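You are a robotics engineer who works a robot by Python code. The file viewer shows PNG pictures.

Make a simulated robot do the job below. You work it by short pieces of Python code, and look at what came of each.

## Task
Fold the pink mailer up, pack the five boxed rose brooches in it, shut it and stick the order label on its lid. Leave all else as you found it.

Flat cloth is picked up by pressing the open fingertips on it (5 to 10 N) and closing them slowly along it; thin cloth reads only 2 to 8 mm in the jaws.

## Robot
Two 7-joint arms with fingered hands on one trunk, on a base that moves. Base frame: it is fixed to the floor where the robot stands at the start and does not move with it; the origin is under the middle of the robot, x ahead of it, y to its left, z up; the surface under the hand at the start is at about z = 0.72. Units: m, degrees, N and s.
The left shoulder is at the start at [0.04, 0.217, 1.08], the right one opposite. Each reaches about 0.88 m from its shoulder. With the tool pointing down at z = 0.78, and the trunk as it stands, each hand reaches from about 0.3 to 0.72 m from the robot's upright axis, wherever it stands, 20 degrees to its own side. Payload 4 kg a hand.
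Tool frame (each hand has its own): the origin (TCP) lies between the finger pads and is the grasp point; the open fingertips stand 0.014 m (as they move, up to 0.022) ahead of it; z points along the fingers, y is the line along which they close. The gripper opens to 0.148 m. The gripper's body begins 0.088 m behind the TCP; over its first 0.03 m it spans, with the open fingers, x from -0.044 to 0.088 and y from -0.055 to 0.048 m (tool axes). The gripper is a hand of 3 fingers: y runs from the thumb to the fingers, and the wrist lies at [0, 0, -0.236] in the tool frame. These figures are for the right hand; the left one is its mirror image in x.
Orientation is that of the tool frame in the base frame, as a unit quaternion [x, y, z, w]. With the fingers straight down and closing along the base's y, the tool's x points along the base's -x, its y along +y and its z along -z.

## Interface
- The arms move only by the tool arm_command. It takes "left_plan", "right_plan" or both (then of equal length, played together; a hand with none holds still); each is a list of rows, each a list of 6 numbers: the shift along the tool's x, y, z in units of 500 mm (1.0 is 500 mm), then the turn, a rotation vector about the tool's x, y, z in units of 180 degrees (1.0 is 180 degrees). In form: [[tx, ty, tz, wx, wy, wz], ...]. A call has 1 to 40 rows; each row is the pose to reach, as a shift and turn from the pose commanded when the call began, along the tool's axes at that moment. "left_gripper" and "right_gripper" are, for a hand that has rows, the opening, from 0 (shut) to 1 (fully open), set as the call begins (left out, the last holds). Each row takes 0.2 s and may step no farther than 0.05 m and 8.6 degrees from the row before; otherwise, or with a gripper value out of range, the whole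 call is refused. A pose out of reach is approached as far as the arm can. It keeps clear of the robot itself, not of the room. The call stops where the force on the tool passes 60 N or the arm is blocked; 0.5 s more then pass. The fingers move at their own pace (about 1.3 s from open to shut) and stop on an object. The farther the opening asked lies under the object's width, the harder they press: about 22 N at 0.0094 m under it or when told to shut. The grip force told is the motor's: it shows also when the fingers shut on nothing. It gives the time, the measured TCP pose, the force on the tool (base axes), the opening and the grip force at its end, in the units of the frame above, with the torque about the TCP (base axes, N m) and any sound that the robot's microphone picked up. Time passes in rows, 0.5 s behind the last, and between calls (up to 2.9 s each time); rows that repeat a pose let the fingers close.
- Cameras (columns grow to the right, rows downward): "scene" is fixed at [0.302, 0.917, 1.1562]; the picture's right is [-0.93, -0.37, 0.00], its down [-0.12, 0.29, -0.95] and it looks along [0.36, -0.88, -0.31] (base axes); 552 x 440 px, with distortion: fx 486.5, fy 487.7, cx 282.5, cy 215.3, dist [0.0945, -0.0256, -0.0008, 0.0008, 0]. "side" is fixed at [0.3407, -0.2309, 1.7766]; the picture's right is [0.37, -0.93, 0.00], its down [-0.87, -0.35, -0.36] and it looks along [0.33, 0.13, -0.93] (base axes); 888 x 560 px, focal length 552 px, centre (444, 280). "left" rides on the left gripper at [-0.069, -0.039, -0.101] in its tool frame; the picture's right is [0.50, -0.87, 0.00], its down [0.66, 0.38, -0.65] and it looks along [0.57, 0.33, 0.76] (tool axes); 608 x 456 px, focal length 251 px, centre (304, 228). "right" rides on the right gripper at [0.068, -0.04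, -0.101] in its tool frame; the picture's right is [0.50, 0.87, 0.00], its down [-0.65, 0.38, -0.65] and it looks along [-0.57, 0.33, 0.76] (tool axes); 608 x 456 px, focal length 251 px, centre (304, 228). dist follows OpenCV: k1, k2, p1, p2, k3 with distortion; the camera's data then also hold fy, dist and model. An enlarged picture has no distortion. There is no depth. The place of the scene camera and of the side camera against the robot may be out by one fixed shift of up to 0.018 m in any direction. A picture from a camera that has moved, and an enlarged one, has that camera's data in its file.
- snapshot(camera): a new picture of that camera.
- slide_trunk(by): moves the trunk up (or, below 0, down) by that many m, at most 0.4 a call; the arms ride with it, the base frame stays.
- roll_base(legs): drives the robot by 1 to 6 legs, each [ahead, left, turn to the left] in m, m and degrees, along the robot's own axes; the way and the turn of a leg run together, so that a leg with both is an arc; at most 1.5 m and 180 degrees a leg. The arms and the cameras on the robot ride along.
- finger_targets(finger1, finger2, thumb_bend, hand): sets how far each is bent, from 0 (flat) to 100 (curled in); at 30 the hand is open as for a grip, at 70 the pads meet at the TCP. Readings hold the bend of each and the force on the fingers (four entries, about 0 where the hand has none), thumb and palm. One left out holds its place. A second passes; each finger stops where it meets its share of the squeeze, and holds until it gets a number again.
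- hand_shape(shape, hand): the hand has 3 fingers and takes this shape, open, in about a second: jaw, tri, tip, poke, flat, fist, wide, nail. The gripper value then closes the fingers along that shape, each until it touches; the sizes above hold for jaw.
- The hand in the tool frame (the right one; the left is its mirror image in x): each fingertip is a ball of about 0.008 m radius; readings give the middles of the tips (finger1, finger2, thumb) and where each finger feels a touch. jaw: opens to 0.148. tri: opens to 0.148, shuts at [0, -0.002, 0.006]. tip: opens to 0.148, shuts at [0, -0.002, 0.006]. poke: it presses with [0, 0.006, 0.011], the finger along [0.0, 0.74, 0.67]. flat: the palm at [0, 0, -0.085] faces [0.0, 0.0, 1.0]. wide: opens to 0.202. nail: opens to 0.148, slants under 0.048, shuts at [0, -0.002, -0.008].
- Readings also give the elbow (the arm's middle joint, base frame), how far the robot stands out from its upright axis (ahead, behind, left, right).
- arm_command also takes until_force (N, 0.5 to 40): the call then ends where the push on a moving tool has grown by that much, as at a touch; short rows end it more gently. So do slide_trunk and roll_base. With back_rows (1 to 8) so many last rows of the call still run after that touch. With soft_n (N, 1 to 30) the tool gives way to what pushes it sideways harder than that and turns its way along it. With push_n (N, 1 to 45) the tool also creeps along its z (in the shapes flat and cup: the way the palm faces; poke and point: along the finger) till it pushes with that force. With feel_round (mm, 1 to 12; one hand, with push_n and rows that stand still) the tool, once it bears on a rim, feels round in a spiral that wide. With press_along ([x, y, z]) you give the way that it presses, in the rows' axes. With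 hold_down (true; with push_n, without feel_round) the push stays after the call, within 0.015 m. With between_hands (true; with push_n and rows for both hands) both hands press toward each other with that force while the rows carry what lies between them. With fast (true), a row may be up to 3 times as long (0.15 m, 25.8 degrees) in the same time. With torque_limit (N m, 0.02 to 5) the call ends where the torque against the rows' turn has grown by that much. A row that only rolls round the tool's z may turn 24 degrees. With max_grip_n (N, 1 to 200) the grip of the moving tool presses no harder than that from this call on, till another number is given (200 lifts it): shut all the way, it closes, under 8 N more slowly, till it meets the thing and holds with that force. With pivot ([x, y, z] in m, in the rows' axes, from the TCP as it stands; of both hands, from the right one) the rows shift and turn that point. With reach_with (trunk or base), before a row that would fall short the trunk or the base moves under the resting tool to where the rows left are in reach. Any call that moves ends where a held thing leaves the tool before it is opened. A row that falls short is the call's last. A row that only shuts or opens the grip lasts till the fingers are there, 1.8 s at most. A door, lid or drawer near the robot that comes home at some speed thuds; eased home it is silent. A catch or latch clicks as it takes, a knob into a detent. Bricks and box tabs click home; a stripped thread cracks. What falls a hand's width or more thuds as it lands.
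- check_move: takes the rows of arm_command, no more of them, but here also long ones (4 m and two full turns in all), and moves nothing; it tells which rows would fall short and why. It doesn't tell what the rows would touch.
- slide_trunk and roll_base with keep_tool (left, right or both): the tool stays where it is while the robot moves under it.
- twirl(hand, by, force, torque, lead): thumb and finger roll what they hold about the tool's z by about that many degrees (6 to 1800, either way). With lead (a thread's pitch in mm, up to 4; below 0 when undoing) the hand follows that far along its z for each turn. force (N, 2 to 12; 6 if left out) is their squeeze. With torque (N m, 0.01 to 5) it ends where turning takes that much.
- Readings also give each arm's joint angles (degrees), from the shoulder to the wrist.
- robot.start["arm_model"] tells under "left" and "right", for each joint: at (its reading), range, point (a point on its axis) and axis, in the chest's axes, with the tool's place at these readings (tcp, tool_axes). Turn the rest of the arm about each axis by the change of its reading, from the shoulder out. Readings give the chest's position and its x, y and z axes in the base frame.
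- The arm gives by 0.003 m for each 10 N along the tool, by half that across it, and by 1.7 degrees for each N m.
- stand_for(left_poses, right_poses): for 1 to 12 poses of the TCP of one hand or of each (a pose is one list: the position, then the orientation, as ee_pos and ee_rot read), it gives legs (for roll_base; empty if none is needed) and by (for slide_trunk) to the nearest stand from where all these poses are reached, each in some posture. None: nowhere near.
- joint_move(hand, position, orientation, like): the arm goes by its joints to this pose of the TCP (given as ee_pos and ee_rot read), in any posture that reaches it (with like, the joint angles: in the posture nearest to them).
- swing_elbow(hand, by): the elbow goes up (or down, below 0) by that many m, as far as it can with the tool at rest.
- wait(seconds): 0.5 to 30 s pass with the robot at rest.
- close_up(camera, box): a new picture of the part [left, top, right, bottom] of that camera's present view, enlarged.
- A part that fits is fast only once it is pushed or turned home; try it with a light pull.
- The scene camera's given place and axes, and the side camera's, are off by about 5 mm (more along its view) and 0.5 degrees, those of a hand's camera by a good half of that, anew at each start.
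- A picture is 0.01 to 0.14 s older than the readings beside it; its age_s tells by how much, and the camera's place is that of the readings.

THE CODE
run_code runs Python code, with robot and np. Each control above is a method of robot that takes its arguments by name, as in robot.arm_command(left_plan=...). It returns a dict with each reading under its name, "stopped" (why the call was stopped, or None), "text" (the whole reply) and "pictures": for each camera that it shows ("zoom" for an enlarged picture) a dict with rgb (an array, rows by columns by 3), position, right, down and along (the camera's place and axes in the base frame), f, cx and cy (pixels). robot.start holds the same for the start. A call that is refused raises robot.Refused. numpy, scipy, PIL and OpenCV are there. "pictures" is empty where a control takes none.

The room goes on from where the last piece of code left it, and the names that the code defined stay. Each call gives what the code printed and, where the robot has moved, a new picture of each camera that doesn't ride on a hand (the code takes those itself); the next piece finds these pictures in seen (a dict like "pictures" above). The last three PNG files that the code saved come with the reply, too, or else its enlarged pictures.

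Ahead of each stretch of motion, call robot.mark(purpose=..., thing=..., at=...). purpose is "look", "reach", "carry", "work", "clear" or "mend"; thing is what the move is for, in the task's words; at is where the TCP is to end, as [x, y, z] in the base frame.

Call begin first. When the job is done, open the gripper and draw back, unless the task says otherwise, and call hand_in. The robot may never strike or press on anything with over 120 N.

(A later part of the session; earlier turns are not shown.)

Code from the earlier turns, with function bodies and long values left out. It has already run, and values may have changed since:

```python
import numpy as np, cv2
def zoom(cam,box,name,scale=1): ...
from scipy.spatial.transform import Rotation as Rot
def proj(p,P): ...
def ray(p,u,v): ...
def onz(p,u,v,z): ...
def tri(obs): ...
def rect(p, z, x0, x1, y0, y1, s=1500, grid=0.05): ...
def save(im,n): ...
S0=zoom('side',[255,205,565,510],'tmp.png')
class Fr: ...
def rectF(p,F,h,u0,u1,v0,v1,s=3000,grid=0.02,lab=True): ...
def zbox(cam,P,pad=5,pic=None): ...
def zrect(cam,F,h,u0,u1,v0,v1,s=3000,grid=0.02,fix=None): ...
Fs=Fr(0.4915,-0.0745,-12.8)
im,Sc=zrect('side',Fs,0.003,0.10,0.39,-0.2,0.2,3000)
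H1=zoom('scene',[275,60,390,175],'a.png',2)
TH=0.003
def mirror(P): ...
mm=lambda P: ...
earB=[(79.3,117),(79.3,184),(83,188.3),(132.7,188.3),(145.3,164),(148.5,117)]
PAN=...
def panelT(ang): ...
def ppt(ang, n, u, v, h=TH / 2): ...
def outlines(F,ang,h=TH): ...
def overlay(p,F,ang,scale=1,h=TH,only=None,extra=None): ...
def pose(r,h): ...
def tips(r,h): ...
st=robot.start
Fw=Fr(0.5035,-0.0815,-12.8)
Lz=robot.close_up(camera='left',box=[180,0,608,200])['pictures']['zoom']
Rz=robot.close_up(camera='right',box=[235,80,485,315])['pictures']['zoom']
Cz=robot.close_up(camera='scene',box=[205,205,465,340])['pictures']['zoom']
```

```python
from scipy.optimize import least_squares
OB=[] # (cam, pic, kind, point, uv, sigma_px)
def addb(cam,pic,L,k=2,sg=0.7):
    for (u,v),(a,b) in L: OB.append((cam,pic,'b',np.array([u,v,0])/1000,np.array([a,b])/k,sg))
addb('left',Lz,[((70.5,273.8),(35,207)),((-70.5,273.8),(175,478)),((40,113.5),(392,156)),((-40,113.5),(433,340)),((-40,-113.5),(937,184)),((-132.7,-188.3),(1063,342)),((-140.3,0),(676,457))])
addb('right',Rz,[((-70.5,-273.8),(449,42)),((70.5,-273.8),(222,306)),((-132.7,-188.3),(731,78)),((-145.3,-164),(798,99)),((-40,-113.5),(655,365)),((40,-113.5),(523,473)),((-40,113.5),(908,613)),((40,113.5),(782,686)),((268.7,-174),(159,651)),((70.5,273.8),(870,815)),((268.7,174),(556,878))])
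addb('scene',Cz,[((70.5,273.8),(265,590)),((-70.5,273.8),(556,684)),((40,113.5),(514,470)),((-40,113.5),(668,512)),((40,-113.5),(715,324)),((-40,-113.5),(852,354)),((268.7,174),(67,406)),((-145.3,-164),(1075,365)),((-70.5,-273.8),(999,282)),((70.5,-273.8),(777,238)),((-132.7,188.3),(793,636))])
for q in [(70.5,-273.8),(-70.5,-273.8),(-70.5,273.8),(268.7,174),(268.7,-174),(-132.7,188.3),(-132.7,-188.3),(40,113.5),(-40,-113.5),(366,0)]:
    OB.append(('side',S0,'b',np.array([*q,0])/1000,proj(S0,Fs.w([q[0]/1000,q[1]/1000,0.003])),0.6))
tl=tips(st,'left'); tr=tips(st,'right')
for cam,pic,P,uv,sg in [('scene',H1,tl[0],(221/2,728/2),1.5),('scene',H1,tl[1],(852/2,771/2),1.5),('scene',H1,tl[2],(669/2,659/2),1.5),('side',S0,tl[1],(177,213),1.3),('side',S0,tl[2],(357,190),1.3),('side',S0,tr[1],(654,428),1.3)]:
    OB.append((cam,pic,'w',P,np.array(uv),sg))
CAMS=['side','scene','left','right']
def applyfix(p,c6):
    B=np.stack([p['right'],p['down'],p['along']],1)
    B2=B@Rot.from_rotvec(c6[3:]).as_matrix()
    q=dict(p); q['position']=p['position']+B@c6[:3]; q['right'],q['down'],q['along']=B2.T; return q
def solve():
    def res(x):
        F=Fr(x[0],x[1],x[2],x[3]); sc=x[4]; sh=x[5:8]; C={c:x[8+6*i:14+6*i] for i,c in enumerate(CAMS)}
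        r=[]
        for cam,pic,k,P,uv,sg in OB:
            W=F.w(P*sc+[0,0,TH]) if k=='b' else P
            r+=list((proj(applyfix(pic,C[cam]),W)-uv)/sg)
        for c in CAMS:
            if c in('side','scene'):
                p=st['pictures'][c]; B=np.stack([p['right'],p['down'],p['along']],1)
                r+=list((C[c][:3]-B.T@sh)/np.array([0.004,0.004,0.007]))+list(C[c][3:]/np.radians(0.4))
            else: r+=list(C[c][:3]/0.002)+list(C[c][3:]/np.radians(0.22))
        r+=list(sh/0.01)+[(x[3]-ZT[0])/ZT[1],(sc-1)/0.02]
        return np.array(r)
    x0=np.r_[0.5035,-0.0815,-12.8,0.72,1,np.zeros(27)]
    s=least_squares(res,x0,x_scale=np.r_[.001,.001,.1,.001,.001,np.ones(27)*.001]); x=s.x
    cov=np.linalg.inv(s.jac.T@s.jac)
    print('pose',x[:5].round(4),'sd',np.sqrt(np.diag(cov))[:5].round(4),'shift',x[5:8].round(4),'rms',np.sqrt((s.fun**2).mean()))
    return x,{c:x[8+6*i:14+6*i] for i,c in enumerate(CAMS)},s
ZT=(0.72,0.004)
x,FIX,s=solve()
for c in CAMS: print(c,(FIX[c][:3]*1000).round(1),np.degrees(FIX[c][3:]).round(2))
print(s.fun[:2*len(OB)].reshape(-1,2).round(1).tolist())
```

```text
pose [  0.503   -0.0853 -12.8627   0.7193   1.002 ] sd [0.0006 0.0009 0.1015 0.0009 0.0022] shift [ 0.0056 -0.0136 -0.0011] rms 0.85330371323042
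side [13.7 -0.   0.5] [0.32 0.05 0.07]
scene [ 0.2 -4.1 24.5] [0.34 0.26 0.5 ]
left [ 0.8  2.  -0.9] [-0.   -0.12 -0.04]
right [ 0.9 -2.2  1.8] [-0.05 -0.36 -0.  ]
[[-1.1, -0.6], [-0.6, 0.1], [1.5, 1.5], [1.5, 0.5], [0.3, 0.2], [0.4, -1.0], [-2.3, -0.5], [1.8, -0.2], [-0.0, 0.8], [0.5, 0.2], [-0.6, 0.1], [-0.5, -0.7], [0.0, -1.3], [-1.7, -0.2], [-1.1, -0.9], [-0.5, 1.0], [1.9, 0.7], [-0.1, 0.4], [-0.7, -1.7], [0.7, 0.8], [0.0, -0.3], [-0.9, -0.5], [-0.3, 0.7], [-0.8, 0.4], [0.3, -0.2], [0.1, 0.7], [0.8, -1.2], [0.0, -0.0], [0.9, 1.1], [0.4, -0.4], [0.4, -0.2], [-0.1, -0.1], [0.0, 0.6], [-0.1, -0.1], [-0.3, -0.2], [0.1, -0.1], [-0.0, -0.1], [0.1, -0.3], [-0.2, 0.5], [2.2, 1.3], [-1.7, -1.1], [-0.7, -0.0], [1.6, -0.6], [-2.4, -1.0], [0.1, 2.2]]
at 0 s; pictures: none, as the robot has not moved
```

```python
BX=Fr(*x[:3],x[3])
def fixp(cam,p): return applyfix(p,FIX[cam])
def snap(cam): return fixp(cam,robot.snapshot(camera=cam)['pictures'][cam])
def cu(cam,box): return fixp(cam,robot.close_up(camera=cam,box=[int(b) for b in box])['pictures']['zoom'])
def cuP(cam,P,pad=6):
    p=snap(cam); uv=proj(p,np.array(P)); H,W=p['rgb'].shape[:2]
    return cu(cam,[max(0,uv[:,0].min()-pad),max(0,uv[:,1].min()-pad),min(W,uv[:,0].max()+pad),min(H,uv[:,1].max()+pad)])
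def up(p,k=2): return cv2.resize(p['rgb'],None,fx=k,fy=k,interpolation=cv2.INTER_CUBIC)
robot.mark(purpose='reach',thing='pink mailer',at=BX.w([-0.14,0.05,-0.015]).round(3).tolist())
r=robot.hand_shape(shape='poke',hand='left'); print(r['text'])
Hp=cu('scene',[275,60,390,175]); save(up(Hp),'a.png')
Hs=cu('side',[230,190,390,340]); save(up(Hs,1.4),'b.png')
save(up(snap('left')),'c.png')
```

```text
t: 1.6
left_ee_pos: [0.5423, 0.0518, 0.9937]
left_ee_rot: [0.0, 1.0, 0.001, -0.001]
left_force: [0.1, -0.1, 0.5]
left_moment: [0.04, -0.04, -0.01]
left_gripper_width: 0.0001
left_gripper_force: 0.0
left_shape: poke
left_bend: [77.0, 78.0, 95.0]
left_finger forces: [0.0, 0.0, 0.0, 0.0, 0.1, 0.0]
left_fingertips: [[-0.0163, 0.0087, -0.0301], [0.0151, 0.0089, -0.0307], [0.0001, 0.0029, 0.0053]]
left_joint angles: [113.3, 14.3, -101.3, 76.0, -102.8, 110.4, -66.2]
left_elbow: [0.3735, 0.276, 1.2153]
right_ee_pos: [0.3788, -0.3587, 1.0208]
right_ee_rot: [0.0, 1.0, 0.001, -0.001]
right_force: [-0.1, 0.7, 0.1]
right_moment: [0.04, 0.0, -0.01]
right_gripper_width: 0.1479
right_gripper_force: 0.0
right_shape: jaw
right_bend: [30.0, 30.0, 30.0]
right_finger forces: [0.0, 0.0, 0.0, 0.1, 0.0, 0.0]
right_fingertips: [[0.0712, 0.0411, 0.0065], [-0.0707, 0.0411, 0.0062], [-0.0001, -0.0816, 0.0058]]
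right_joint angles: [104.6, 66.4, -72.3, 114.6, -135.6, 154.1, 78.2]
right_elbow: [0.2038, -0.5385, 1.1338]
trunk travel left (down, up): [-0.25, 0.256]
robot x, y, heading: [0.004, -0.0, -0.0]
stands out: [0.638, 0.276, 0.349, 0.614]
chest position: [0.0045, -0.002, 1.0795]
chest axes: [[1.0, 0.0, -0.0043], [0.0, 1.0, 0.0015], [0.0043, -0.0015, 1.0]]
at 2 s; pictures: scene, side, a.png, b.png, c.png
```

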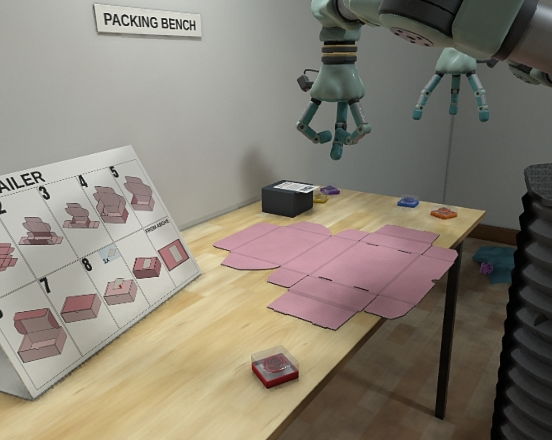

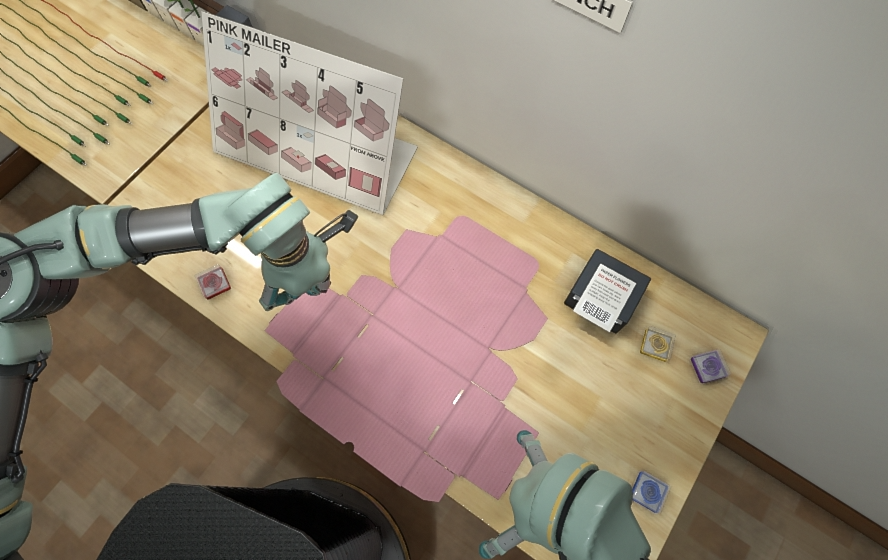

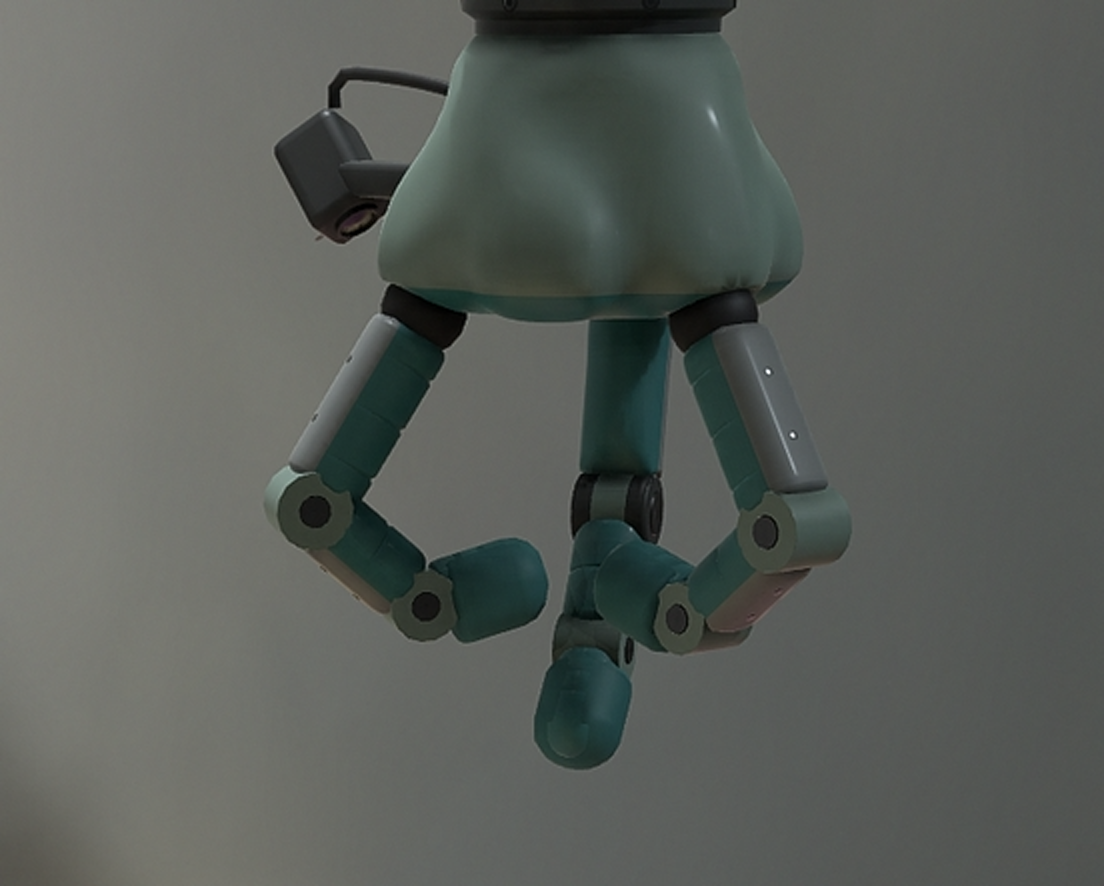

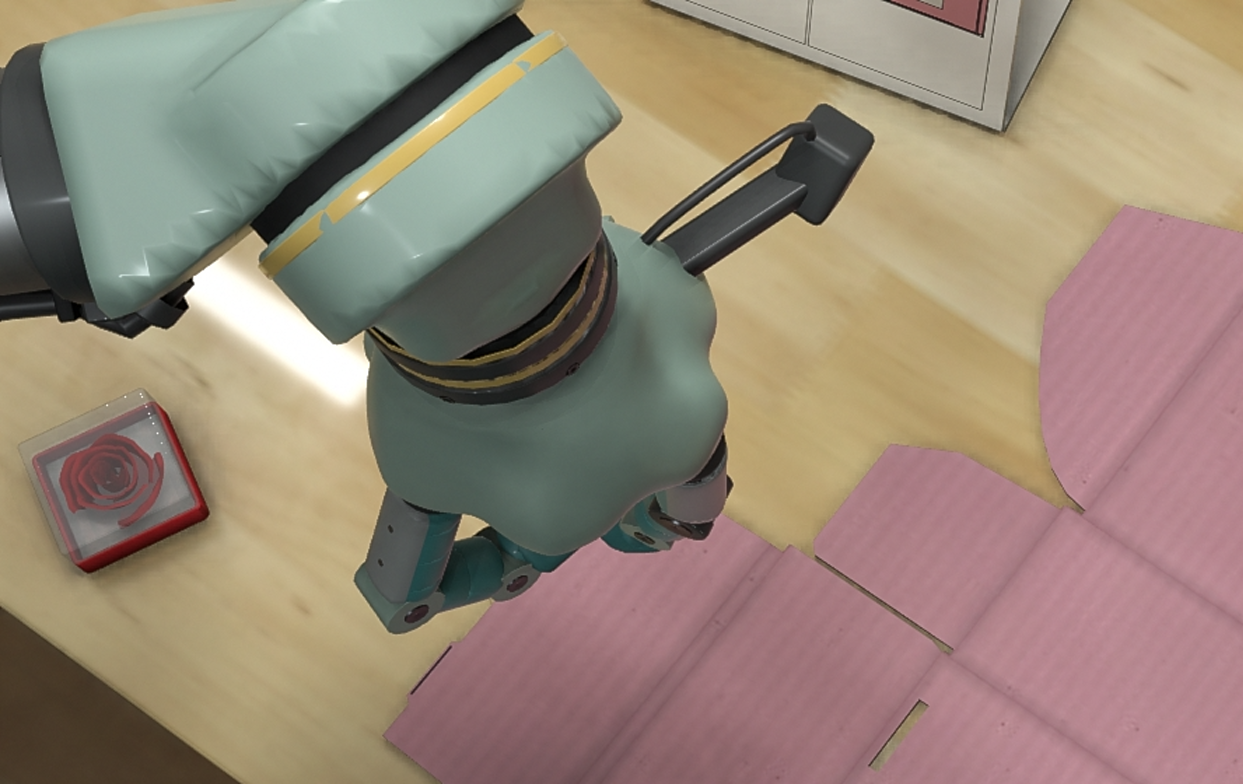

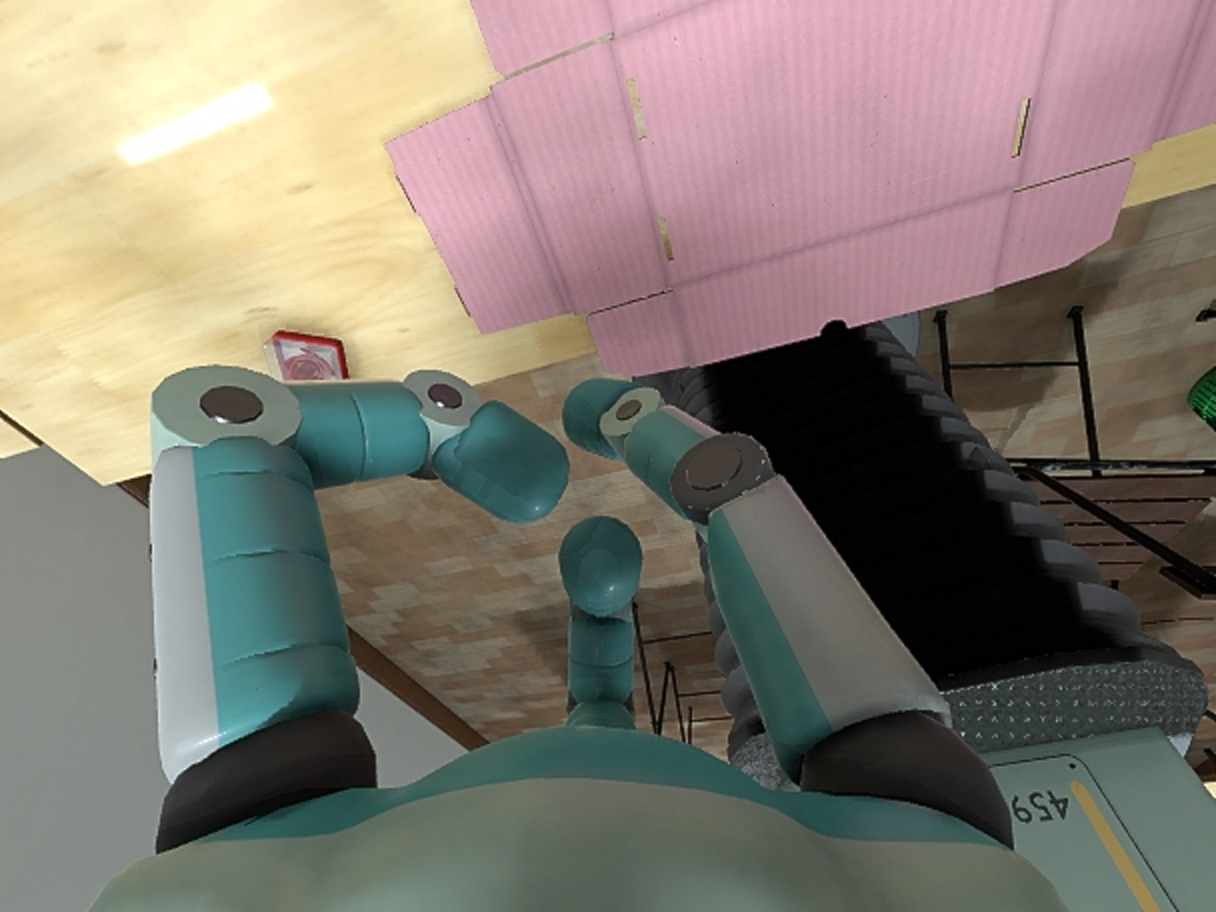

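```python
pL,RL=pose(r,'left')
def inplane(pic,uv,er,off):
    # finger plane in the tool frame: radial unit er, offset off toward the camera
    n=np.cross([0,0,1],er); c=RL.T@(pic['position']-pL); d=RL.T@ray(pic,uv[0]/2,uv[1]/2)
    if n@c<0: n=-n
    t=(off-n@c)/(n@d); X=c+t*d; return np.round([X@er*1000,X[2]*1000],1)
e1=np.array([-0.866,0.5,0]); e2=np.array([0.866,0.5,0])
H1f=fixp('scene',H1)
print('open f1',[inplane(H1f,uv,e1,o) for uv,o in [((422,315),0),((302,503),0.009),((250,647),0.008),((221,728),0)]])
print('open f2',[inplane(H1f,uv,e2,o) for uv,o in [((714,315),0),((774,524),0.009),((810,680),0.008),((852,771),0)]])
print('poke f1',[inplane(Hp,uv,e1,o) for uv,o in [((424,317),0),((314,512),0.009),((426,607),0.008),((510,582),0)]])
print('poke f2',[inplane(Hp,uv,e2,o) for uv,o in [((712,317),0),((765,531),0.009),((676,619),0.008),((635,582),0)]])
# body silhouette
for uv in [(380,270),(420,160),(470,40),(800,270),(750,140),(720,40),(275,150),(340,238),(330,110)]:
    c=RL.T@(Hp['position']-pL); d=RL.T@ray(Hp,uv[0]/2,uv[1]/2); t=-(c[:2]@d[:2])/(d[:2]@d[:2]); X=c+t*d; print(uv,round(np.hypot(X[0],X[1])*1000),round(X[2]*1000))
W=cu('scene',[280,0,552,150]); save(up(W),'a.png')
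S=snap('side'); save(rectF(S,BX,0,-0.55,0.6,-0.75,0.75,800,0.1),'b.png')
```

```text
open f1 [array([ 38.3, -85.7]), array([ 66.9, -46.2]), array([ 78.5, -14.3]), array([83.8,  5.3])]
open f2 [array([ 38. , -87.2]), array([ 66.1, -46. ]), array([ 77.2, -14.1]), array([83.1,  5.7])]
poke f1 [array([ 37.8, -85.3]), array([ 64.2, -44.1]), array([ 38.3, -22.1]), array([ 17.1, -25.9])]
poke f2 [array([ 37.4, -86.7]), array([ 63.6, -44.3]), array([ 37.4, -22.2]), array([ 16.6, -27.2])]
(380, 270) 47 -95
(420, 160) 38 -119
(470, 40) 28 -144
(800, 270) 46 -95
(750, 140) 34 -123
(720, 40) 27 -144
(275, 150) 70 -121
(340, 238) 56 -102
(330, 110) 58 -129
at 2 s; pictures: a.png, b.png
```

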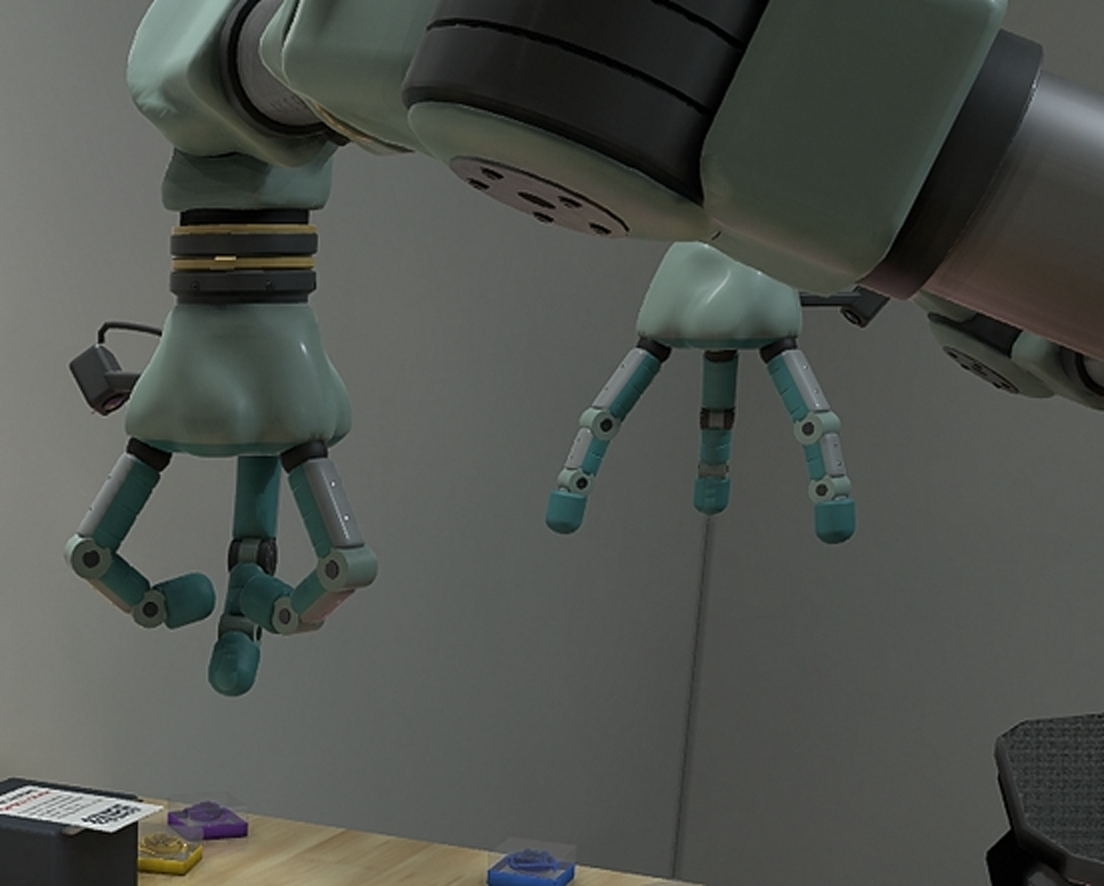

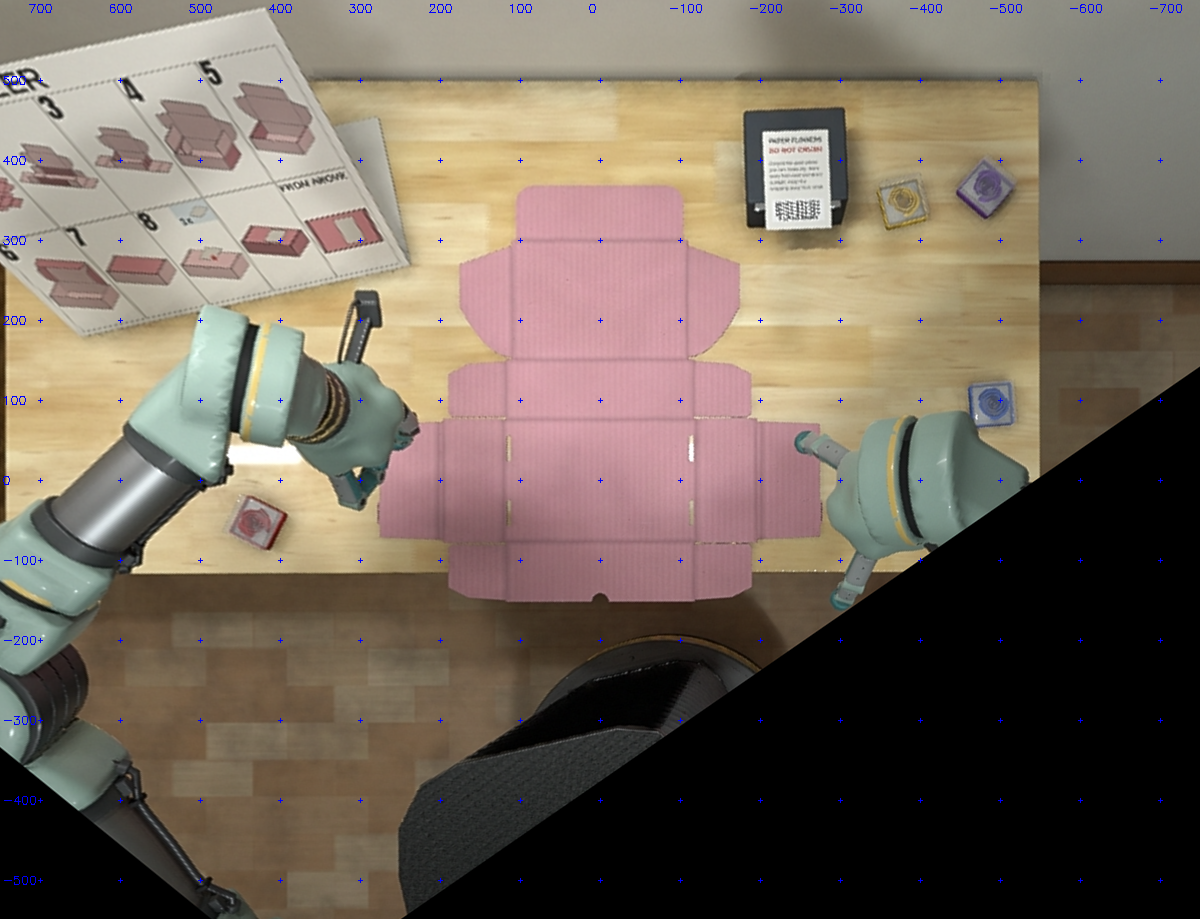

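```python
from scipy.interpolate import PchipInterpolator, CubicSpline
from scipy.spatial.transform import Slerp
from matplotlib.path import Path as MPath
```

```text
Traceback (most recent call last):
  File "code14", line 4, in <module>
    from matplotlib.path import Path as MPath
ModuleNotFoundError: No module named 'matplotlib'
at 2 s; pictures: none, as the robot has not moved
```

```python
U=lambda v:np.asarray(v,float)/np.linalg.norm(v)
def ori(yaw,tdir=None,tilt=0):
    # box-frame orientation: tool down with y at yaw, then the fingers lean by tilt toward tdir
    if tdir is None: tdir=yaw
    y=np.array([np.cos(np.radians(yaw)),np.sin(np.radians(yaw)),0]); z=np.array([0,0,-1.]); R=np.stack([np.cross(y,z),y,z],1)
    d=np.array([np.cos(np.radians(tdir)),np.sin(np.radians(tdir)),0])
    return Rot.from_rotvec(np.cross(z,d)*np.radians(tilt)).as_matrix()@R
POKE=np.array([0,0.003,0.0053])
# ---- hand model: spheres in the tool frame
FB=(0.036,-0.089)
def fchain(tip,dang):
    # tip (r,z), dang = inward slant of the last link
    a=np.radians(dang); dip=np.array([tip[0]+0.021*np.sin(a),tip[1]-0.021*np.cos(a)]); b=np.array(FB)
    d=np.linalg.norm(dip-b); l1,l2=0.053,0.034; d=min(d,l1+l2-1e-6)
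    c=(l1*l1+d*d-l2*l2)/(2*d); hh=np.sqrt(max(0,l1*l1-c*c)); e=U(dip-b)
    return [b,b+e*c+np.array([e[1],-e[0]])*hh,dip,np.array(tip)]
def handmodel(h,shape,r=None):
    sx=1 if h=='right' else -1
    ers=[np.array([0.866*sx,0.5]),np.array([-0.866*sx,0.5]),np.array([0,-1.])]
    if shape=='poke': ch=[fchain((0.018,-0.030),105)]*2+[fchain((-0.003,0.0053),48)]
    else:
        rr=r if hasattr(r,'__len__') else [r]*3
        ch=[fchain((q,0.006+0.007*np.sin(np.pi*np.clip((q-0.008)/0.074,0,1))),np.interp(q,[0.008,0.082],[25,-14])) for q in rr]
    S=[]
    for i,(er,c) in enumerate(zip(ers,ch)):
        for j,(rad,nm) in enumerate([(0.0095,'prox'),(0.0085,'mid'),(0.008,'dist')]):
            for t in np.linspace(0,1,7 if j==0 else 5)[1:]:
                q=c[j]*(1-t)+c[j+1]*t
                S.append((*(er*q[0]),q[1],rad,['f1','f2','th'][i]+('tip' if (j==2 and t==1) else nm)))
    for a in np.arange(0,360,30):
        for rr_,zz,rad in((0.034,-0.100,0.016),(0.022,-0.122,0.016)): S.append((rr_*np.cos(np.radians(a)),rr_*np.sin(np.radians(a)),zz,rad,'palm'))
    S+= [(0,0,-0.105,0.02,'palm'),(0,0,-0.145,0.03,'neck'),(0,0,-0.17,0.032,'neck'),(0,0,-0.2,0.045,'wrist'),(0,0,-0.24,0.062,'wrist')]
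    S+= [(0.074*sx,-0.043,-0.112,0.017,'cam'),(0.05*sx,-0.029,-0.112,0.008,'cam')]
    return np.array([s[:3] for s in S]),np.array([s[3] for s in S]),np.array([s[4] for s in S])
def polydist(P,Q):
    A=P; B=np.roll(P,-1,0); d=B-A
    t=np.clip(((Q[:,None]-A)*d).sum(-1)/(d*d).sum(-1),0,1); D=np.linalg.norm(Q[:,None]-(A+t[...,None]*d),axis=-1).min(1)
    y=Q[:,1:2]; cr=((A[:,1]>y)!=(B[:,1]>y))&(Q[:,0:1]<A[:,0]+(y-A[:,1])*d[:,0]/np.where(d[:,1]==0,1e-12,d[:,1]))
    return np.where(cr.sum(1)%2==1,0,D)
def boxclear(C,rad,ang):
    T=panelT(ang); out={}
    for n,(_,_,_,P) in PAN.items():
        Q=(C-T[n][1])@T[n][0]
        out[n]=np.hypot(polydist(mm(P),Q[:,:2]),np.maximum(np.abs(Q[:,2]-TH/2)-TH/2,0))-rad
    return out
TB=Fr(*x[:3],x[3])   # table frame = first pose of the blank
def aabb(C,lo,hi): return np.linalg.norm(np.maximum(np.maximum(np.array(lo)-C,C-np.array(hi)),0),axis=1)
OBST={'table':([-0.1145,-0.548,-0.03],[0.5,0.75,0]),'wall':([0.5,-2,-1],[0.6,2,2]),'disp':([0.29,-0.305,0],[0.44,-0.175,0.075]),'board':([0.19,0.235,0],[0.45,0.7,0.33])}
def clear(model,p,R,ang,F=None,lim=0.006,skip=()):
    # p,R: TCP pose in the box frame
    F=F or BX; C0,rad,nm=model; C=C0@R.T+p
    D=boxclear(C,rad,ang); Ct=TB.l(F.w(C))
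    for k,(lo,hi) in OBST.items(): D[k]=aabb(Ct,lo,hi)-rad
    o={}
    for k,d in D.items():
        for part in set(nm[d<lim]):
            if part not in skip: o[k+':'+part]=round(float(d[nm==part].min()*1000),1)
    return o
def hh(m1,p1,R1,m2,p2,R2):
    A=m1[0]@R1.T+p1; B=m2[0]@R2.T+p2
    D=np.linalg.norm(A[:,None]-B,axis=-1)-m1[1][:,None]-m2[1]; i,j=np.unravel_index(D.argmin(),D.shape); return round(D[i,j]*1000),str(m1[2][i]),str(m2[2][j])
# ---- arm model
AM=st['arm_model']
def fk(h,q):
    m=AM[h]; R=np.eye(3); t=np.zeros(3); ax=[];pt=[]
    for i in range(7):
        a=np.array(m['axis'][i]); a=a/np.linalg.norm(a); p=np.array(m['point'][i]); ax.append(R@a); pt.append(R@p+t)
        Ri=Rot.from_rotvec(a*np.radians(q[i]-m['at'][i])).as_matrix(); t=R@(p-Ri@p)+t; R=R@Ri
    return R@np.array(m['tcp'])+t,R@Rot.from_matrix(np.array(m['tool_axes']).T).as_matrix(),np.array(ax),np.array(pt)
def ik(h,q,pw,Rw,chest=None,n=25):
    cp,cR=chest or (np.array(LAST['chest position']),np.array(LAST['chest axes']).T)
    p=cR.T@(pw-cp); R=cR.T@Rw; q=np.array(q,float); rg=np.array(AM[h]['range']); mid=rg.mean(1); hw=(rg[:,1]-rg[:,0])/2
    for it in range(n):
        t,Rc,ax,pt=fk(h,q); e=np.r_[p-t,Rot.from_matrix(R@Rc.T).as_rotvec()*0.3]
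        J=np.r_[np.cross(ax,t-pt).T,ax.T*0.3]; Jp=J.T@np.linalg.inv(J@J.T+1e-4*np.eye(6))
        g=-((q-mid)/hw)**7*0.05
        dq=Jp@e+(np.eye(7)-Jp@J)@g*(it<n-3); dq*=min(1,0.2/(np.abs(dq).max()+1e-9))
        q=np.clip(q+np.degrees(dq),rg[:,0],rg[:,1])
    t,Rc,ax,pt=fk(h,q); return q,np.linalg.norm(p-t),np.degrees(Rot.from_matrix(R@Rc.T).magnitude()),cR@pt[3]+cp
LAST=r
for h in('left','right'):
    t,Rc,_,_=fk(h,r[h+'_joint angles']); cR=np.array(r['chest axes']).T; print(cR@t+r['chest position'],r[h+'_ee_pos'])
def simpath(h,poses,q=None,step=1):
    q=np.array(LAST[h+'_joint angles']) if q is None else q; out=[]
    for p,R in poses[::step]:
        q,ep,er,el=ik(h,q,p,R,n=8); out.append((q,ep,er,el))
    q,ep,er,el=ik(h,q,*poses[-1]); out[-1]=(q,ep,er,el)
    return out
def W(tip,R,off=POKE,F=None):  # box-frame tip (mm) + orientation -> world TCP pose
    F=F or BX; Rw=F.R@R; return F.w(np.array(tip)/1000)-Rw@off,Rw
def Bp(P,F=None):
    F=F or BX; return F.l(P[0]),F.R.T@P[1]
def spline(keys,v=0.035,w=7.0,n=None,off=POKE,ease=True,speeds=None):
    # keys: world TCP poses; smooth path of the point 'off'; returns list of poses (without the first)
    P=np.array([p+R@off for p,R in keys]); Rs=Rot.from_matrix([R for p,R in keys])
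    vs=speeds if speeds is not None else [v]*(len(keys)-1)
    seg=[max(np.linalg.norm(P[i+1]-P[i])/vs[i],np.linalg.norm(keys[i+1][0]-keys[i][0])/vs[i],np.degrees((Rs[i].inv()*Rs[i+1]).magnitude())/w,1e-3) for i in range(len(keys)-1)]
    s=np.r_[0,np.cumsum(seg)]; f=PchipInterpolator(s,P); sl=Slerp(s,Rs)
    N=n or max(2,int(np.ceil(s[-1]+(2 if ease else 0))))
    while True:
        wt=np.ones(N)
        if ease and N>=5: wt[0]=wt[-1]=0.35; wt[1]=wt[-2]=0.75
        ts=np.clip(np.cumsum(wt)/wt.sum()*s[-1],0,s[-1])
        out=[(f(t)-sl(t).as_matrix()@off,sl(t).as_matrix()) for t in ts]
        pp=[keys[0]]+out
        ok=all(np.linalg.norm(a[0]-b[0])<0.049 and np.degrees(Rot.from_matrix(a[1].T@b[1]).magnitude())<8.5 for a,b in zip(pp,pp[1:]))
        if ok or n: return out
        N+=1
def torows(P0,poses):
    p0,R0=P0; return [list(map(float,np.r_[R0.T@(p-p0)/0.5,Rot.from_matrix(R0.T@R).as_rotvec()/np.pi])) for p,R in poses]
CMD={h:pose(r,h) for h in('left','right')}
# try the left hook postures
for nm,yaws in (('cw',[103,60,20,-35]),('ccw',[103,160,220,270,325])):
    keys=[CMD['left']]+[W(np.array([-10,140,270])*(1-k)+np.array([-170,40,-15])*k,ori(y_,-35,42*k)) for y_,k in zip(yaws[1:],np.linspace(0,1,len(yaws))[1:])]
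    o=simpath('left',spline(keys)); print(nm,len(o),o[-1][0].round(),o[-1][1:], max(a[1] for a in o),max(a[2] for a in o))
print(BX.l(CMD['left'][0]),BX.l(CMD['right'][0]))
```

```text
[0.53889093 0.05278011 0.99694815] [0.5423, 0.0518, 0.9937]
[ 0.37418112 -0.35793299  1.02443305] [0.3788, -0.3587, 1.0208]
cw 23 [ 102.  -15. -147.  144. -164.   94.  -58.] (np.float64(0.10086805053274028), np.float64(40.536078830392334), array([0.38601106, 0.10527207, 1.12613186])) 0.1450943495948409 40.536078830392334
ccw 35 [  22.   31.  -60.  142. -164.   98.  172.] (np.float64(0.11327248840146398), np.float64(27.890298980077333), array([0.17779914, 0.37924971, 0.78267193])) 0.11327248840146398 27.890298980077333
[0.00784186 0.14237324 0.27441455] [-0.06017169 -0.29422344  0.30151455]
at 2 s; pictures: none, as the robot has not moved
```

```python
rng=np.random.default_rng(0)
def allik(h,P,N=30,chest=None,show=True):
    rg=np.array(AM[h]['range']); sols=[]
    for k in range(N):
        q=rg[:,0]+(rg[:,1]-rg[:,0])*(0.1+0.8*rng.random(7))
        q,ep,er,el=ik(h,q,*P,chest=chest,n=60)
        if ep<0.002 and er<0.5:
            mg=np.minimum(q-rg[:,0],rg[:,1]-q).min()
            if not any(np.abs(q-s_[0]).max()<25 for s_ in sols): sols.append((q,mg,el))
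    sols.sort(key=lambda s_:-s_[1])
    if show:
        for q,mg,el in sols[:4]: print('   ',q.round().astype(int).tolist(),'margin',round(mg),'elbow',el.round(2))
    return sols
import time; t0=time.time()
for yaw,td,t in [(-35,-35,42),(0,0,42),(-60,-60,45),(30,-10,35),(0,0,20)]:
    print(yaw,td,t); allik('left',W([-140,40,-12],ori(yaw,td,t)),N=14)
print(time.time()-t0)
```

```text
-35 -35 42
    [4, 7, -33, 134, 52, -110, 30] margin 10 elbow [0.09 0.25 0.72]
    [83, 20, -132, 134, 26, -75, 120] margin 10 elbow [0.39 0.32 1.02]
    [86, 18, -135, 134, 163, 74, -98] margin 1 elbow [0.39 0.31 1.03]
0 0 42
    [1, -1, -47, 132, 17, -118, 64] margin 12 elbow [0.06 0.18 0.72]
    [52, 14, -101, 132, 58, -136, 145] margin 12 elbow [0.32 0.28 0.86]
    [-15, -20, -31, 132, 121, 100, 147] margin 3 elbow [-0.02  0.08  0.75]
-60 -60 45
    [68, 38, -108, 125, 41, -42, 49] margin 19 elbow [0.32 0.42 0.96]
    [4, -5, -9, 125, 84, -131, 1] margin 18 elbow [0.09 0.18 0.72]
    [87, 29, -133, 125, 11, -34, 87] margin 14 elbow [0.37 0.37 1.04]
    [92, 23, -142, 125, 159, 35, -91] margin 5 elbow [0.38 0.34 1.07]
30 -10 35
    [47, 19, -88, 132, 60, -125, 159] margin 12 elbow [0.3  0.3  0.84]
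    [-5, -15, -31, 132, 26, -123, 77] margin 8 elbow [0.04 0.11 0.73]
    [96, -5, -140, 132, 51, -88, -155] margin 7 elbow [0.4  0.17 1.09]
    [64, 17, -106, 132, 163, 116, -84] margin 1 elbow [0.36 0.29 0.92]
0 0 20
    [71, 13, -102, 124, 82, -112, 138] margin 20 elbow [0.38 0.27 0.96]
    [97, 0, -130, 124, -150, 75, -75] margin 14 elbow [0.4  0.19 1.11]
    [4, -22, -29, 124, 86, 158, 112] margin 1 elbow [0.09 0.06 0.75]
3.571608066558838
at 2 s; pictures: none, as the robot has not moved
```

```python
def armsols(h,P,dz=0,chest=None,nsw=24):
    # closed-form sweep over the elbow circle, both wrist branches (numerical wrist)
    cp,cR=chest or (np.array(LAST['chest position'])+[0,0,dz],np.array(LAST['chest axes']).T)
    rg=np.array(AM[h]['range']); out=[]
    p=cR.T@(P[0]-cp); R=cR.T@P[1]
    for q in ([100,30,-110,100,-110,100,-50],[100,30,-110,100,60,-100,100],[100,30,-110,100,60,-100,-100],[100,30,-110,100,-110,100,100]):
        q=np.array(q,float)
        for it in range(45):
            t,Rc,ax,pt=fk(h,q); e=np.r_[p-t,Rot.from_matrix(R@Rc.T).as_rotvec()*0.3]
            J=np.r_[np.cross(ax,t-pt).T,ax.T*0.3]; Jp=J.T@np.linalg.inv(J@J.T+1e-4*np.eye(6))
            g=-np.sign(q-rg.mean(1))*np.exp(-np.clip(np.minimum(q-rg[:,0],rg[:,1]-q),-10,200)/20)*0.25
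            g[0]+=0.002*(85-q[0])
            dq=Jp@e+(np.eye(7)-Jp@J)@g*(it<41); dq*=min(1,0.3/(np.abs(dq).max()+1e-9)); q=q+np.degrees(dq)
            q[4:]=(q[4:]+180)%360-180
        if np.linalg.norm(e)<0.002 and not any(np.abs(q-o[0]).max()<15 for o in out):
            out.append((q,np.minimum(q-rg[:,0],rg[:,1]-q).min(),cR@pt[3]+cp))
    return out
def showsols(h,tip,R,dz=0,off=POKE):
    o=armsols(h,W(tip,R,off),dz)
    return ' | '.join('%s m%d ez%.2f'%(q.round().astype(int).tolist(),m,el[2]) for q,m,el in sorted(o,key=lambda a:-a[0][5]))
Ry=lambda a:Rot.from_euler('y',a,degrees=True).as_matrix()
Rx=lambda a:Rot.from_euler('x',a,degrees=True).as_matrix()
KL=[('hook',[-140,40,-12],ori(-35,-35,40)),('lift',[-50,40,165],ori(-35,-35,40)),('hold',[15,30,11],ori(-35,-35,33)),('hold2',[0,40,11],ori(-60,-75,28)),('earF',[-88,170,45],ori(-70,-70,45)),('earB',[88,170,45],ori(-100,-100,45)),('sidehook',[-125,225,-10],ori(-20,-20,45)),('sideup',[-60,130,115],ori(-90,-90,45))]
KR=[('press',[105,-50,11],ori(90,90,15)),('flap',[225,-150,70],Ry(-25)@ori(90,90,45)),('flapup',[20,-150,170],Ry(-100)@ori(90,90,45)),('flapup2',[20,-150,170],ori(90,90,70)),('hook',[-140,-40,-12],ori(35,35,40)),('earF',[-88,-170,45],ori(70,70,45)),('earB',[88,-170,45],ori(100,100,45)),('sidehook',[-125,-225,-10],ori(20,20,45)),('sideup',[-60,-130,115],ori(90,90,45))]
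for dz in (0,0.15):
    print('dz',dz)
    for h,K in(('left',KL),('right',KR)):
        for nm,tp,R in K: print(h[0],nm,showsols(h,tp,R,dz))
```

```text
dz 0
l hook [83, 20, -130, 133, 169, 74, -105] m-4 ez1.02 | [106, -19, -168, 133, 9, -76, -178] m-20 ez1.15 | [63, 30, -105, 133, 40, -81, 92] m10 ez0.92
l lift [97, 27, -102, 128, -145, 68, -132] m16 ez1.12 | [83, 28, -85, 128, 79, -85, 80] m16 ez1.04
l hold [86, 16, -114, 102, -143, 52, -135] m21 ez1.05 | [115, -20, -168, 102, -24, -25, -168] m-20 ez1.20 | [73, 20, -95, 102, 68, -68, 62] m42 ez0.97
l hold2 [75, 20, -92, 88, -112, 66, 154] m18 ez0.99 | [74, 20, -92, 88, 104, -66, 10] m43 ez0.99
l earF [72, 53, -93, 110, -91, 44, 130] m33 ez1.00 | [104, 41, -142, 110, -19, 14, 86] m4 ez1.13 | [109, 35, -152, 110, -147, -15, -128] m-5 ez1.15 | [70, 53, -90, 110, 111, -46, -27] m34 ez1.00
l earB 
l sidehook [82, 52, -132, 133, 161, 58, -103] m3 ez1.03 | [63, 58, -106, 133, 23, -59, 88] m10 ez0.97
l sideup [78, 41, -86, 96, -81, 70, 102] m47 ez1.02 | [74, 41, -79, 96, 135, -75, -36] m29 ez1.00
r press [82, 32, -98, 74, -106, 76, 122] m49 ez1.03 | [76, 32, -88, 74, 113, -83, -13] m50 ez1.00
r flap [73, 45, -84, 55, -65, 56, 65] m52 ez1.00 | [81, 44, -102, 55, -46, 50, 59] m44 ez1.03 | [61, 42, -55, 55, 125, -68, -74] m39 ez0.96
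r flapup [61, 73, -105, 124, 83, 52, -146] m20 ez1.01 | [-6, 51, -11, 124, 9, 0, -58] m20 ez0.85 | [48, 74, -89, 124, -72, -47, 59] m20 ez0.99 | [64, 73, -109, 124, -69, -54, 62] m20 ez1.01
r flapup2 [79, 70, -97, 96, -33, 56, 71] m47 ez1.05 | [106, 66, -134, 96, -161, -54, -99] m2 ez1.11
r hook [63, 36, -115, 145, 149, 109, -120] m0 ez0.93 | [55, 38, -106, 145, 39, -109, 122] m0 ez0.90
r earF [56, 81, -87, 132, -119, 31, 167] m4 ez1.03 | [102, 77, -139, 132, -128, 19, -175] m-2 ez1.08 | [118, 68, -162, 132, 13, -10, 62] m-15 ez1.12 | [71, 81, -103, 132, 74, -28, 5] m12 ez1.04
r earB [73, 52, -89, 67, -69, 78, 70] m57 ez1.01 | [58, 50, -60, 67, 141, -91, -54] m22 ez0.96
r sidehook [56, 71, -120, 148, 136, 87, -107] m-4 ez0.99 | [51, 72, -114, 148, 7, -86, 122] m-4 ez0.98
r sideup [76, 72, -89, 121, -85, 51, 125] m23 ez1.05 | [131, 46, -171, 121, -151, -21, -123] m-24 ez1.23 | [77, 72, -90, 121, 122, -51, -29] m23 ez1.05
dz 0.15
l hook [61, 21, -127, 109, 158, 60, -106] m5 ez1.04 | [50, 27, -112, 109, 15, -59, 88] m34 ez1.00
l lift [76, 26, -106, 120, -167, 65, -132] m-3 ez1.14 | [114, -18, -168, 120, -6, -52, -175] m-20 ez1.35 | [70, 27, -99, 120, 51, -69, 78] m24 ez1.11
l hold [68, 12, -116, 83, -153, 40, -134] m11 ez1.08 | [90, -21, -176, 83, -19, -28, -174] m-28 ez1.20 | [60, 15, -102, 83, 51, -48, 55] m37 ez1.05
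l hold2 [66, 13, -105, 68, -100, 46, 145] m26 ez1.07 | [62, 14, -98, 68, 100, -51, -10] m36 ez1.06
l earF [60, 44, -102, 91, -75, 29, 108] m45 ez1.08 | [77, 38, -130, 91, -19, 15, 71] m17 ez1.14 | [83, 33, -142, 91, -146, -16, -140] m4 ez1.17 | [56, 45, -94, 91, 115, -34, -53] m48 ez1.07
l earB 
l sidehook [58, 45, -124, 108, 144, 48, -90] m19 ez1.07 | [50, 48, -111, 108, -6, -45, 102] m35 ez1.05
l sideup [66, 36, -94, 83, -77, 58, 88] m53 ez1.10 | [77, 34, -113, 83, -55, 47, 81] m33 ez1.15 | [60, 36, -82, 83, 129, -66, -55] m35 ez1.08
r press [68, 23, -102, 53, -98, 60, 113] m44 ez1.10 | [64, 23, -91, 53, 108, -66, -32] m46 ez1.08
r flap 
r flapup [45, 59, -106, 98, 63, 69, -139] m32 ez1.07 | [-10, 25, 0, 98, -57, 36, -33] m45 ez0.90 | [-1, 48, -34, 98, 27, 31, -100] m45 ez0.97 | [50, 58, -114, 98, -75, -74, 80] m32 ez1.08
r flapup2 [65, 60, -103, 80, -19, 57, 43] m43 ez1.14 | [79, 57, -128, 80, -148, -59, -119] m15 ez1.17 | [26, 52, -35, 80, 149, -75, -68] m14 ez1.02
r hook [48, 34, -119, 119, 143, 84, -106] m20 ez1.01 | [43, 36, -112, 119, 11, -83, 117] m25 ez1.00 | [74, 0, -167, 119, 23, -97, -177] m-20 ez1.10
r earF [26, 67, -73, 112, -120, 19, 157] m15 ez1.09 | [70, 64, -131, 112, 129, 11, -76] m16 ez1.15 | [59, 66, -116, 111, -3, -7, 61] m31 ez1.13 | [65, 65, -124, 111, -31, -8, 92] m22 ez1.14
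r earB [59, 38, -90, 39, -62, 78, 48] m37 ez1.07 | [47, 34, -46, 39, 130, -94, -74] m34 ez1.03
r sidehook [42, 58, -121, 120, 125, 78, -87] m24 ez1.06 | [37, 59, -114, 120, -12, -75, 133] m24 ez1.05 | [68, 30, -169, 120, 6, -106, -175] m-22 ez1.08
r sideup [66, 64, -103, 108, -75, 30, 111] m36 ez1.15 | [88, 58, -135, 108, -37, 16, 85] m12 ez1.20 | [97, 51, -152, 108, -152, -15, -139] m-5 ez1.23 | [62, 65, -98, 108, 118, -33, -51] m36 ez1.14
at 2 s; pictures: none, as the robot has not moved
```

```python
ML=handmodel('left','poke'); MR=handmodel('right','poke')
RLh=ori(-42,-42,42)
PL_pre=W([-180,85,85],RLh)
sol=[s_ for s_ in armsols('left',PL_pre) if s_[0][5]<0]; print([(s_[0].round(),s_[1]) for s_ in sol])
qL=max(sol,key=lambda s_:s_[1])[0]
cp,cR=np.array(LAST['chest position']),np.array(LAST['chest axes']).T
for k in np.linspace(0,1,9):
    q=np.array(LAST['left_joint angles'])*(1-k)+qL*k; t,Rc,_,_=fk('left',q); P=Bp((cR@t+cp,cR@Rc))
    print((P[0]*1000).round(),clear(ML,*P,{},lim=0.03),hh(ML,*P,handmodel('right','jaw',0.082),*Bp(CMD['right'])))
def arcB(rel,a):  # point given relative to the back crease, base raised by a
    return np.array([76.3,0,1.5])+Ry(a)@np.array(rel)
for a in (0,10,25,40,52):
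    tip=arcB([-213,45,-9.5],a); p,R=Bp(W(tip,RLh))
    # express in the tilted base's frame
    c=np.array([0.0763,0,0.0015]); pl=Ry(-a)@(p-c)+c
    C=ML[0]@(Ry(-a)@R).T+pl; D=boxclear(C,ML[1],{'B':a})
    print(a,tip.round(),{k+':'+ML[2][d.argmin()]:round(d.min()*1000,1) for k,d in D.items() if d.min()<0.012},{k:v for k,v in clear(ML,p,R,{},lim=0.012).items() if 'table' in k})
RRp=ori(90,90,15); p,R=Bp(W([118,-60,11],RRp)); a=52; pl=Ry(-a)@(p-c)+c
C=MR[0]@(Ry(-a)@R).T+pl; D=boxclear(C,MR[1],{'B':a}); print({k+':'+MR[2][d.argmin()]:round(d.min()*1000,1) for k,d in D.items() if d.min()<0.03})
```

```text
[(array([ 72.,  43., -98., 150.,  53., -80.,  82.]), np.float64(-6.249182606018593))]
[  4. 143. 278.] {} (318, 'wrist', 'wrist')
[-23.  68. 236.] {} (272, 'thprox', 'f2tip')
[-59.  -3. 232.] {} (223, 'thprox', 'f2tip')
[-85. -52. 254.] {} (190, 'thmid', 'f2tip')
[-87. -68. 275.] {} (173, 'thtip', 'f2tip')
[-77. -53. 267.] {} (181, 'thtip', 'f2tip')
[-78. -18. 221.] {} (224, 'thtip', 'f2tip')
[-113.   31.  151.] {} (287, 'f1prox', 'f1tip')
[-184.   89.   87.] {} (349, 'f1prox', 'f1tip')
0 [-137.   45.   -8.] {'F:thmid': np.float64(-0.3)} {}
10 [-135.   45.   29.] {'F:thtip': np.float64(-0.0)} {}
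25 [-121.   45.   83.] {'F:thtip': np.float64(0.0)} {}
40 [-93.  45. 131.] {'F:thtip': np.float64(0.0)} {}
52 [-62.  45. 163.] {'F:thtip': np.float64(-0.0)} {}
{'base:f1prox': np.float64(17.6), 'B:thtip': np.float64(-0.0), 'lid:thtip': np.float64(25.0), 'eBR:thmid': np.float64(29.1), 'oR:cam': np.float64(24.3)}
at 2 s; pictures: none, as the robot has not moved
```

```python
def best(h,P,dz=0,br=-1):
    o=[s_ for s_ in armsols(h,P,dz) if s_[0][5]*br>0 or br==0]
    if not o: return None
    s_=max(o,key=lambda s_:s_[1]); return s_[0].round().astype(int).tolist(),round(s_[1])
for dz in (0.06,0.10):
    print('dz',dz)
    print('pre',best('left',W([-175,80,50],ori(-45,-45,40)),dz))
    for a,t in ((0,42),(12,38),(25,33),(40,30),(52,30)): print(a,best('left',W(arcB([-213,45,-9.5],a),ori(-45,-45,t)),dz))
    print('Rflap',best('right',W([225,-150,70],Ry(-25)@ori(90,90,45)),dz,0),best('right',W([235,-150,40],Ry(-15)@ori(80,80,45)),dz,0))
    print('Rhook',[best('right',W(tp,ori(45,45,42)),dz) for tp in ([-137,-45,-10],[-125,-45,35],[-86,-45,60])])
```

```text
dz 0.06
pre ([64, 42, -106, 138, 37, -66, 73], 6)
0 ([60, 34, -109, 123, 28, -57, 73], 21)
12 ([65, 33, -105, 128, 44, -66, 72], 16)
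25 ([72, 30, -99, 130, 62, -75, 71], 14)
40 ([78, 28, -93, 126, 78, -79, 67], 18)
52 ([81, 27, -89, 121, 86, -80, 62], 23)
Rflap ([68, 40, -84, 46, -59, 55, 55], 44) ([56, 30, -42, 34, 119, -72, -76], 32)
Rhook [([52, 44, -111, 135, 17, -81, 104], 9), ([58, 46, -109, 141, 26, -84, 103], 3), ([63, 48, -105, 138, 33, -78, 97], 6)]
dz 0.1
pre ([60, 41, -109, 132, 30, -61, 72], 12)
0 ([56, 32, -110, 117, 21, -52, 73], 27)
12 ([61, 32, -107, 123, 37, -61, 71], 21)
25 ([68, 30, -102, 126, 55, -70, 69], 18)
40 ([74, 28, -96, 124, 71, -75, 66], 20)
52 ([77, 27, -93, 119, 79, -76, 61], 25)
Rflap ([54, 31, -43, 36, 121, -70, -91], 34) None
Rhook [([49, 43, -113, 128, 10, -75, 105], 16), ([54, 45, -111, 134, 19, -79, 103], 10), ([59, 47, -107, 133, 25, -73, 97], 11)]
at 2 s; pictures: none, as the robot has not moved
```

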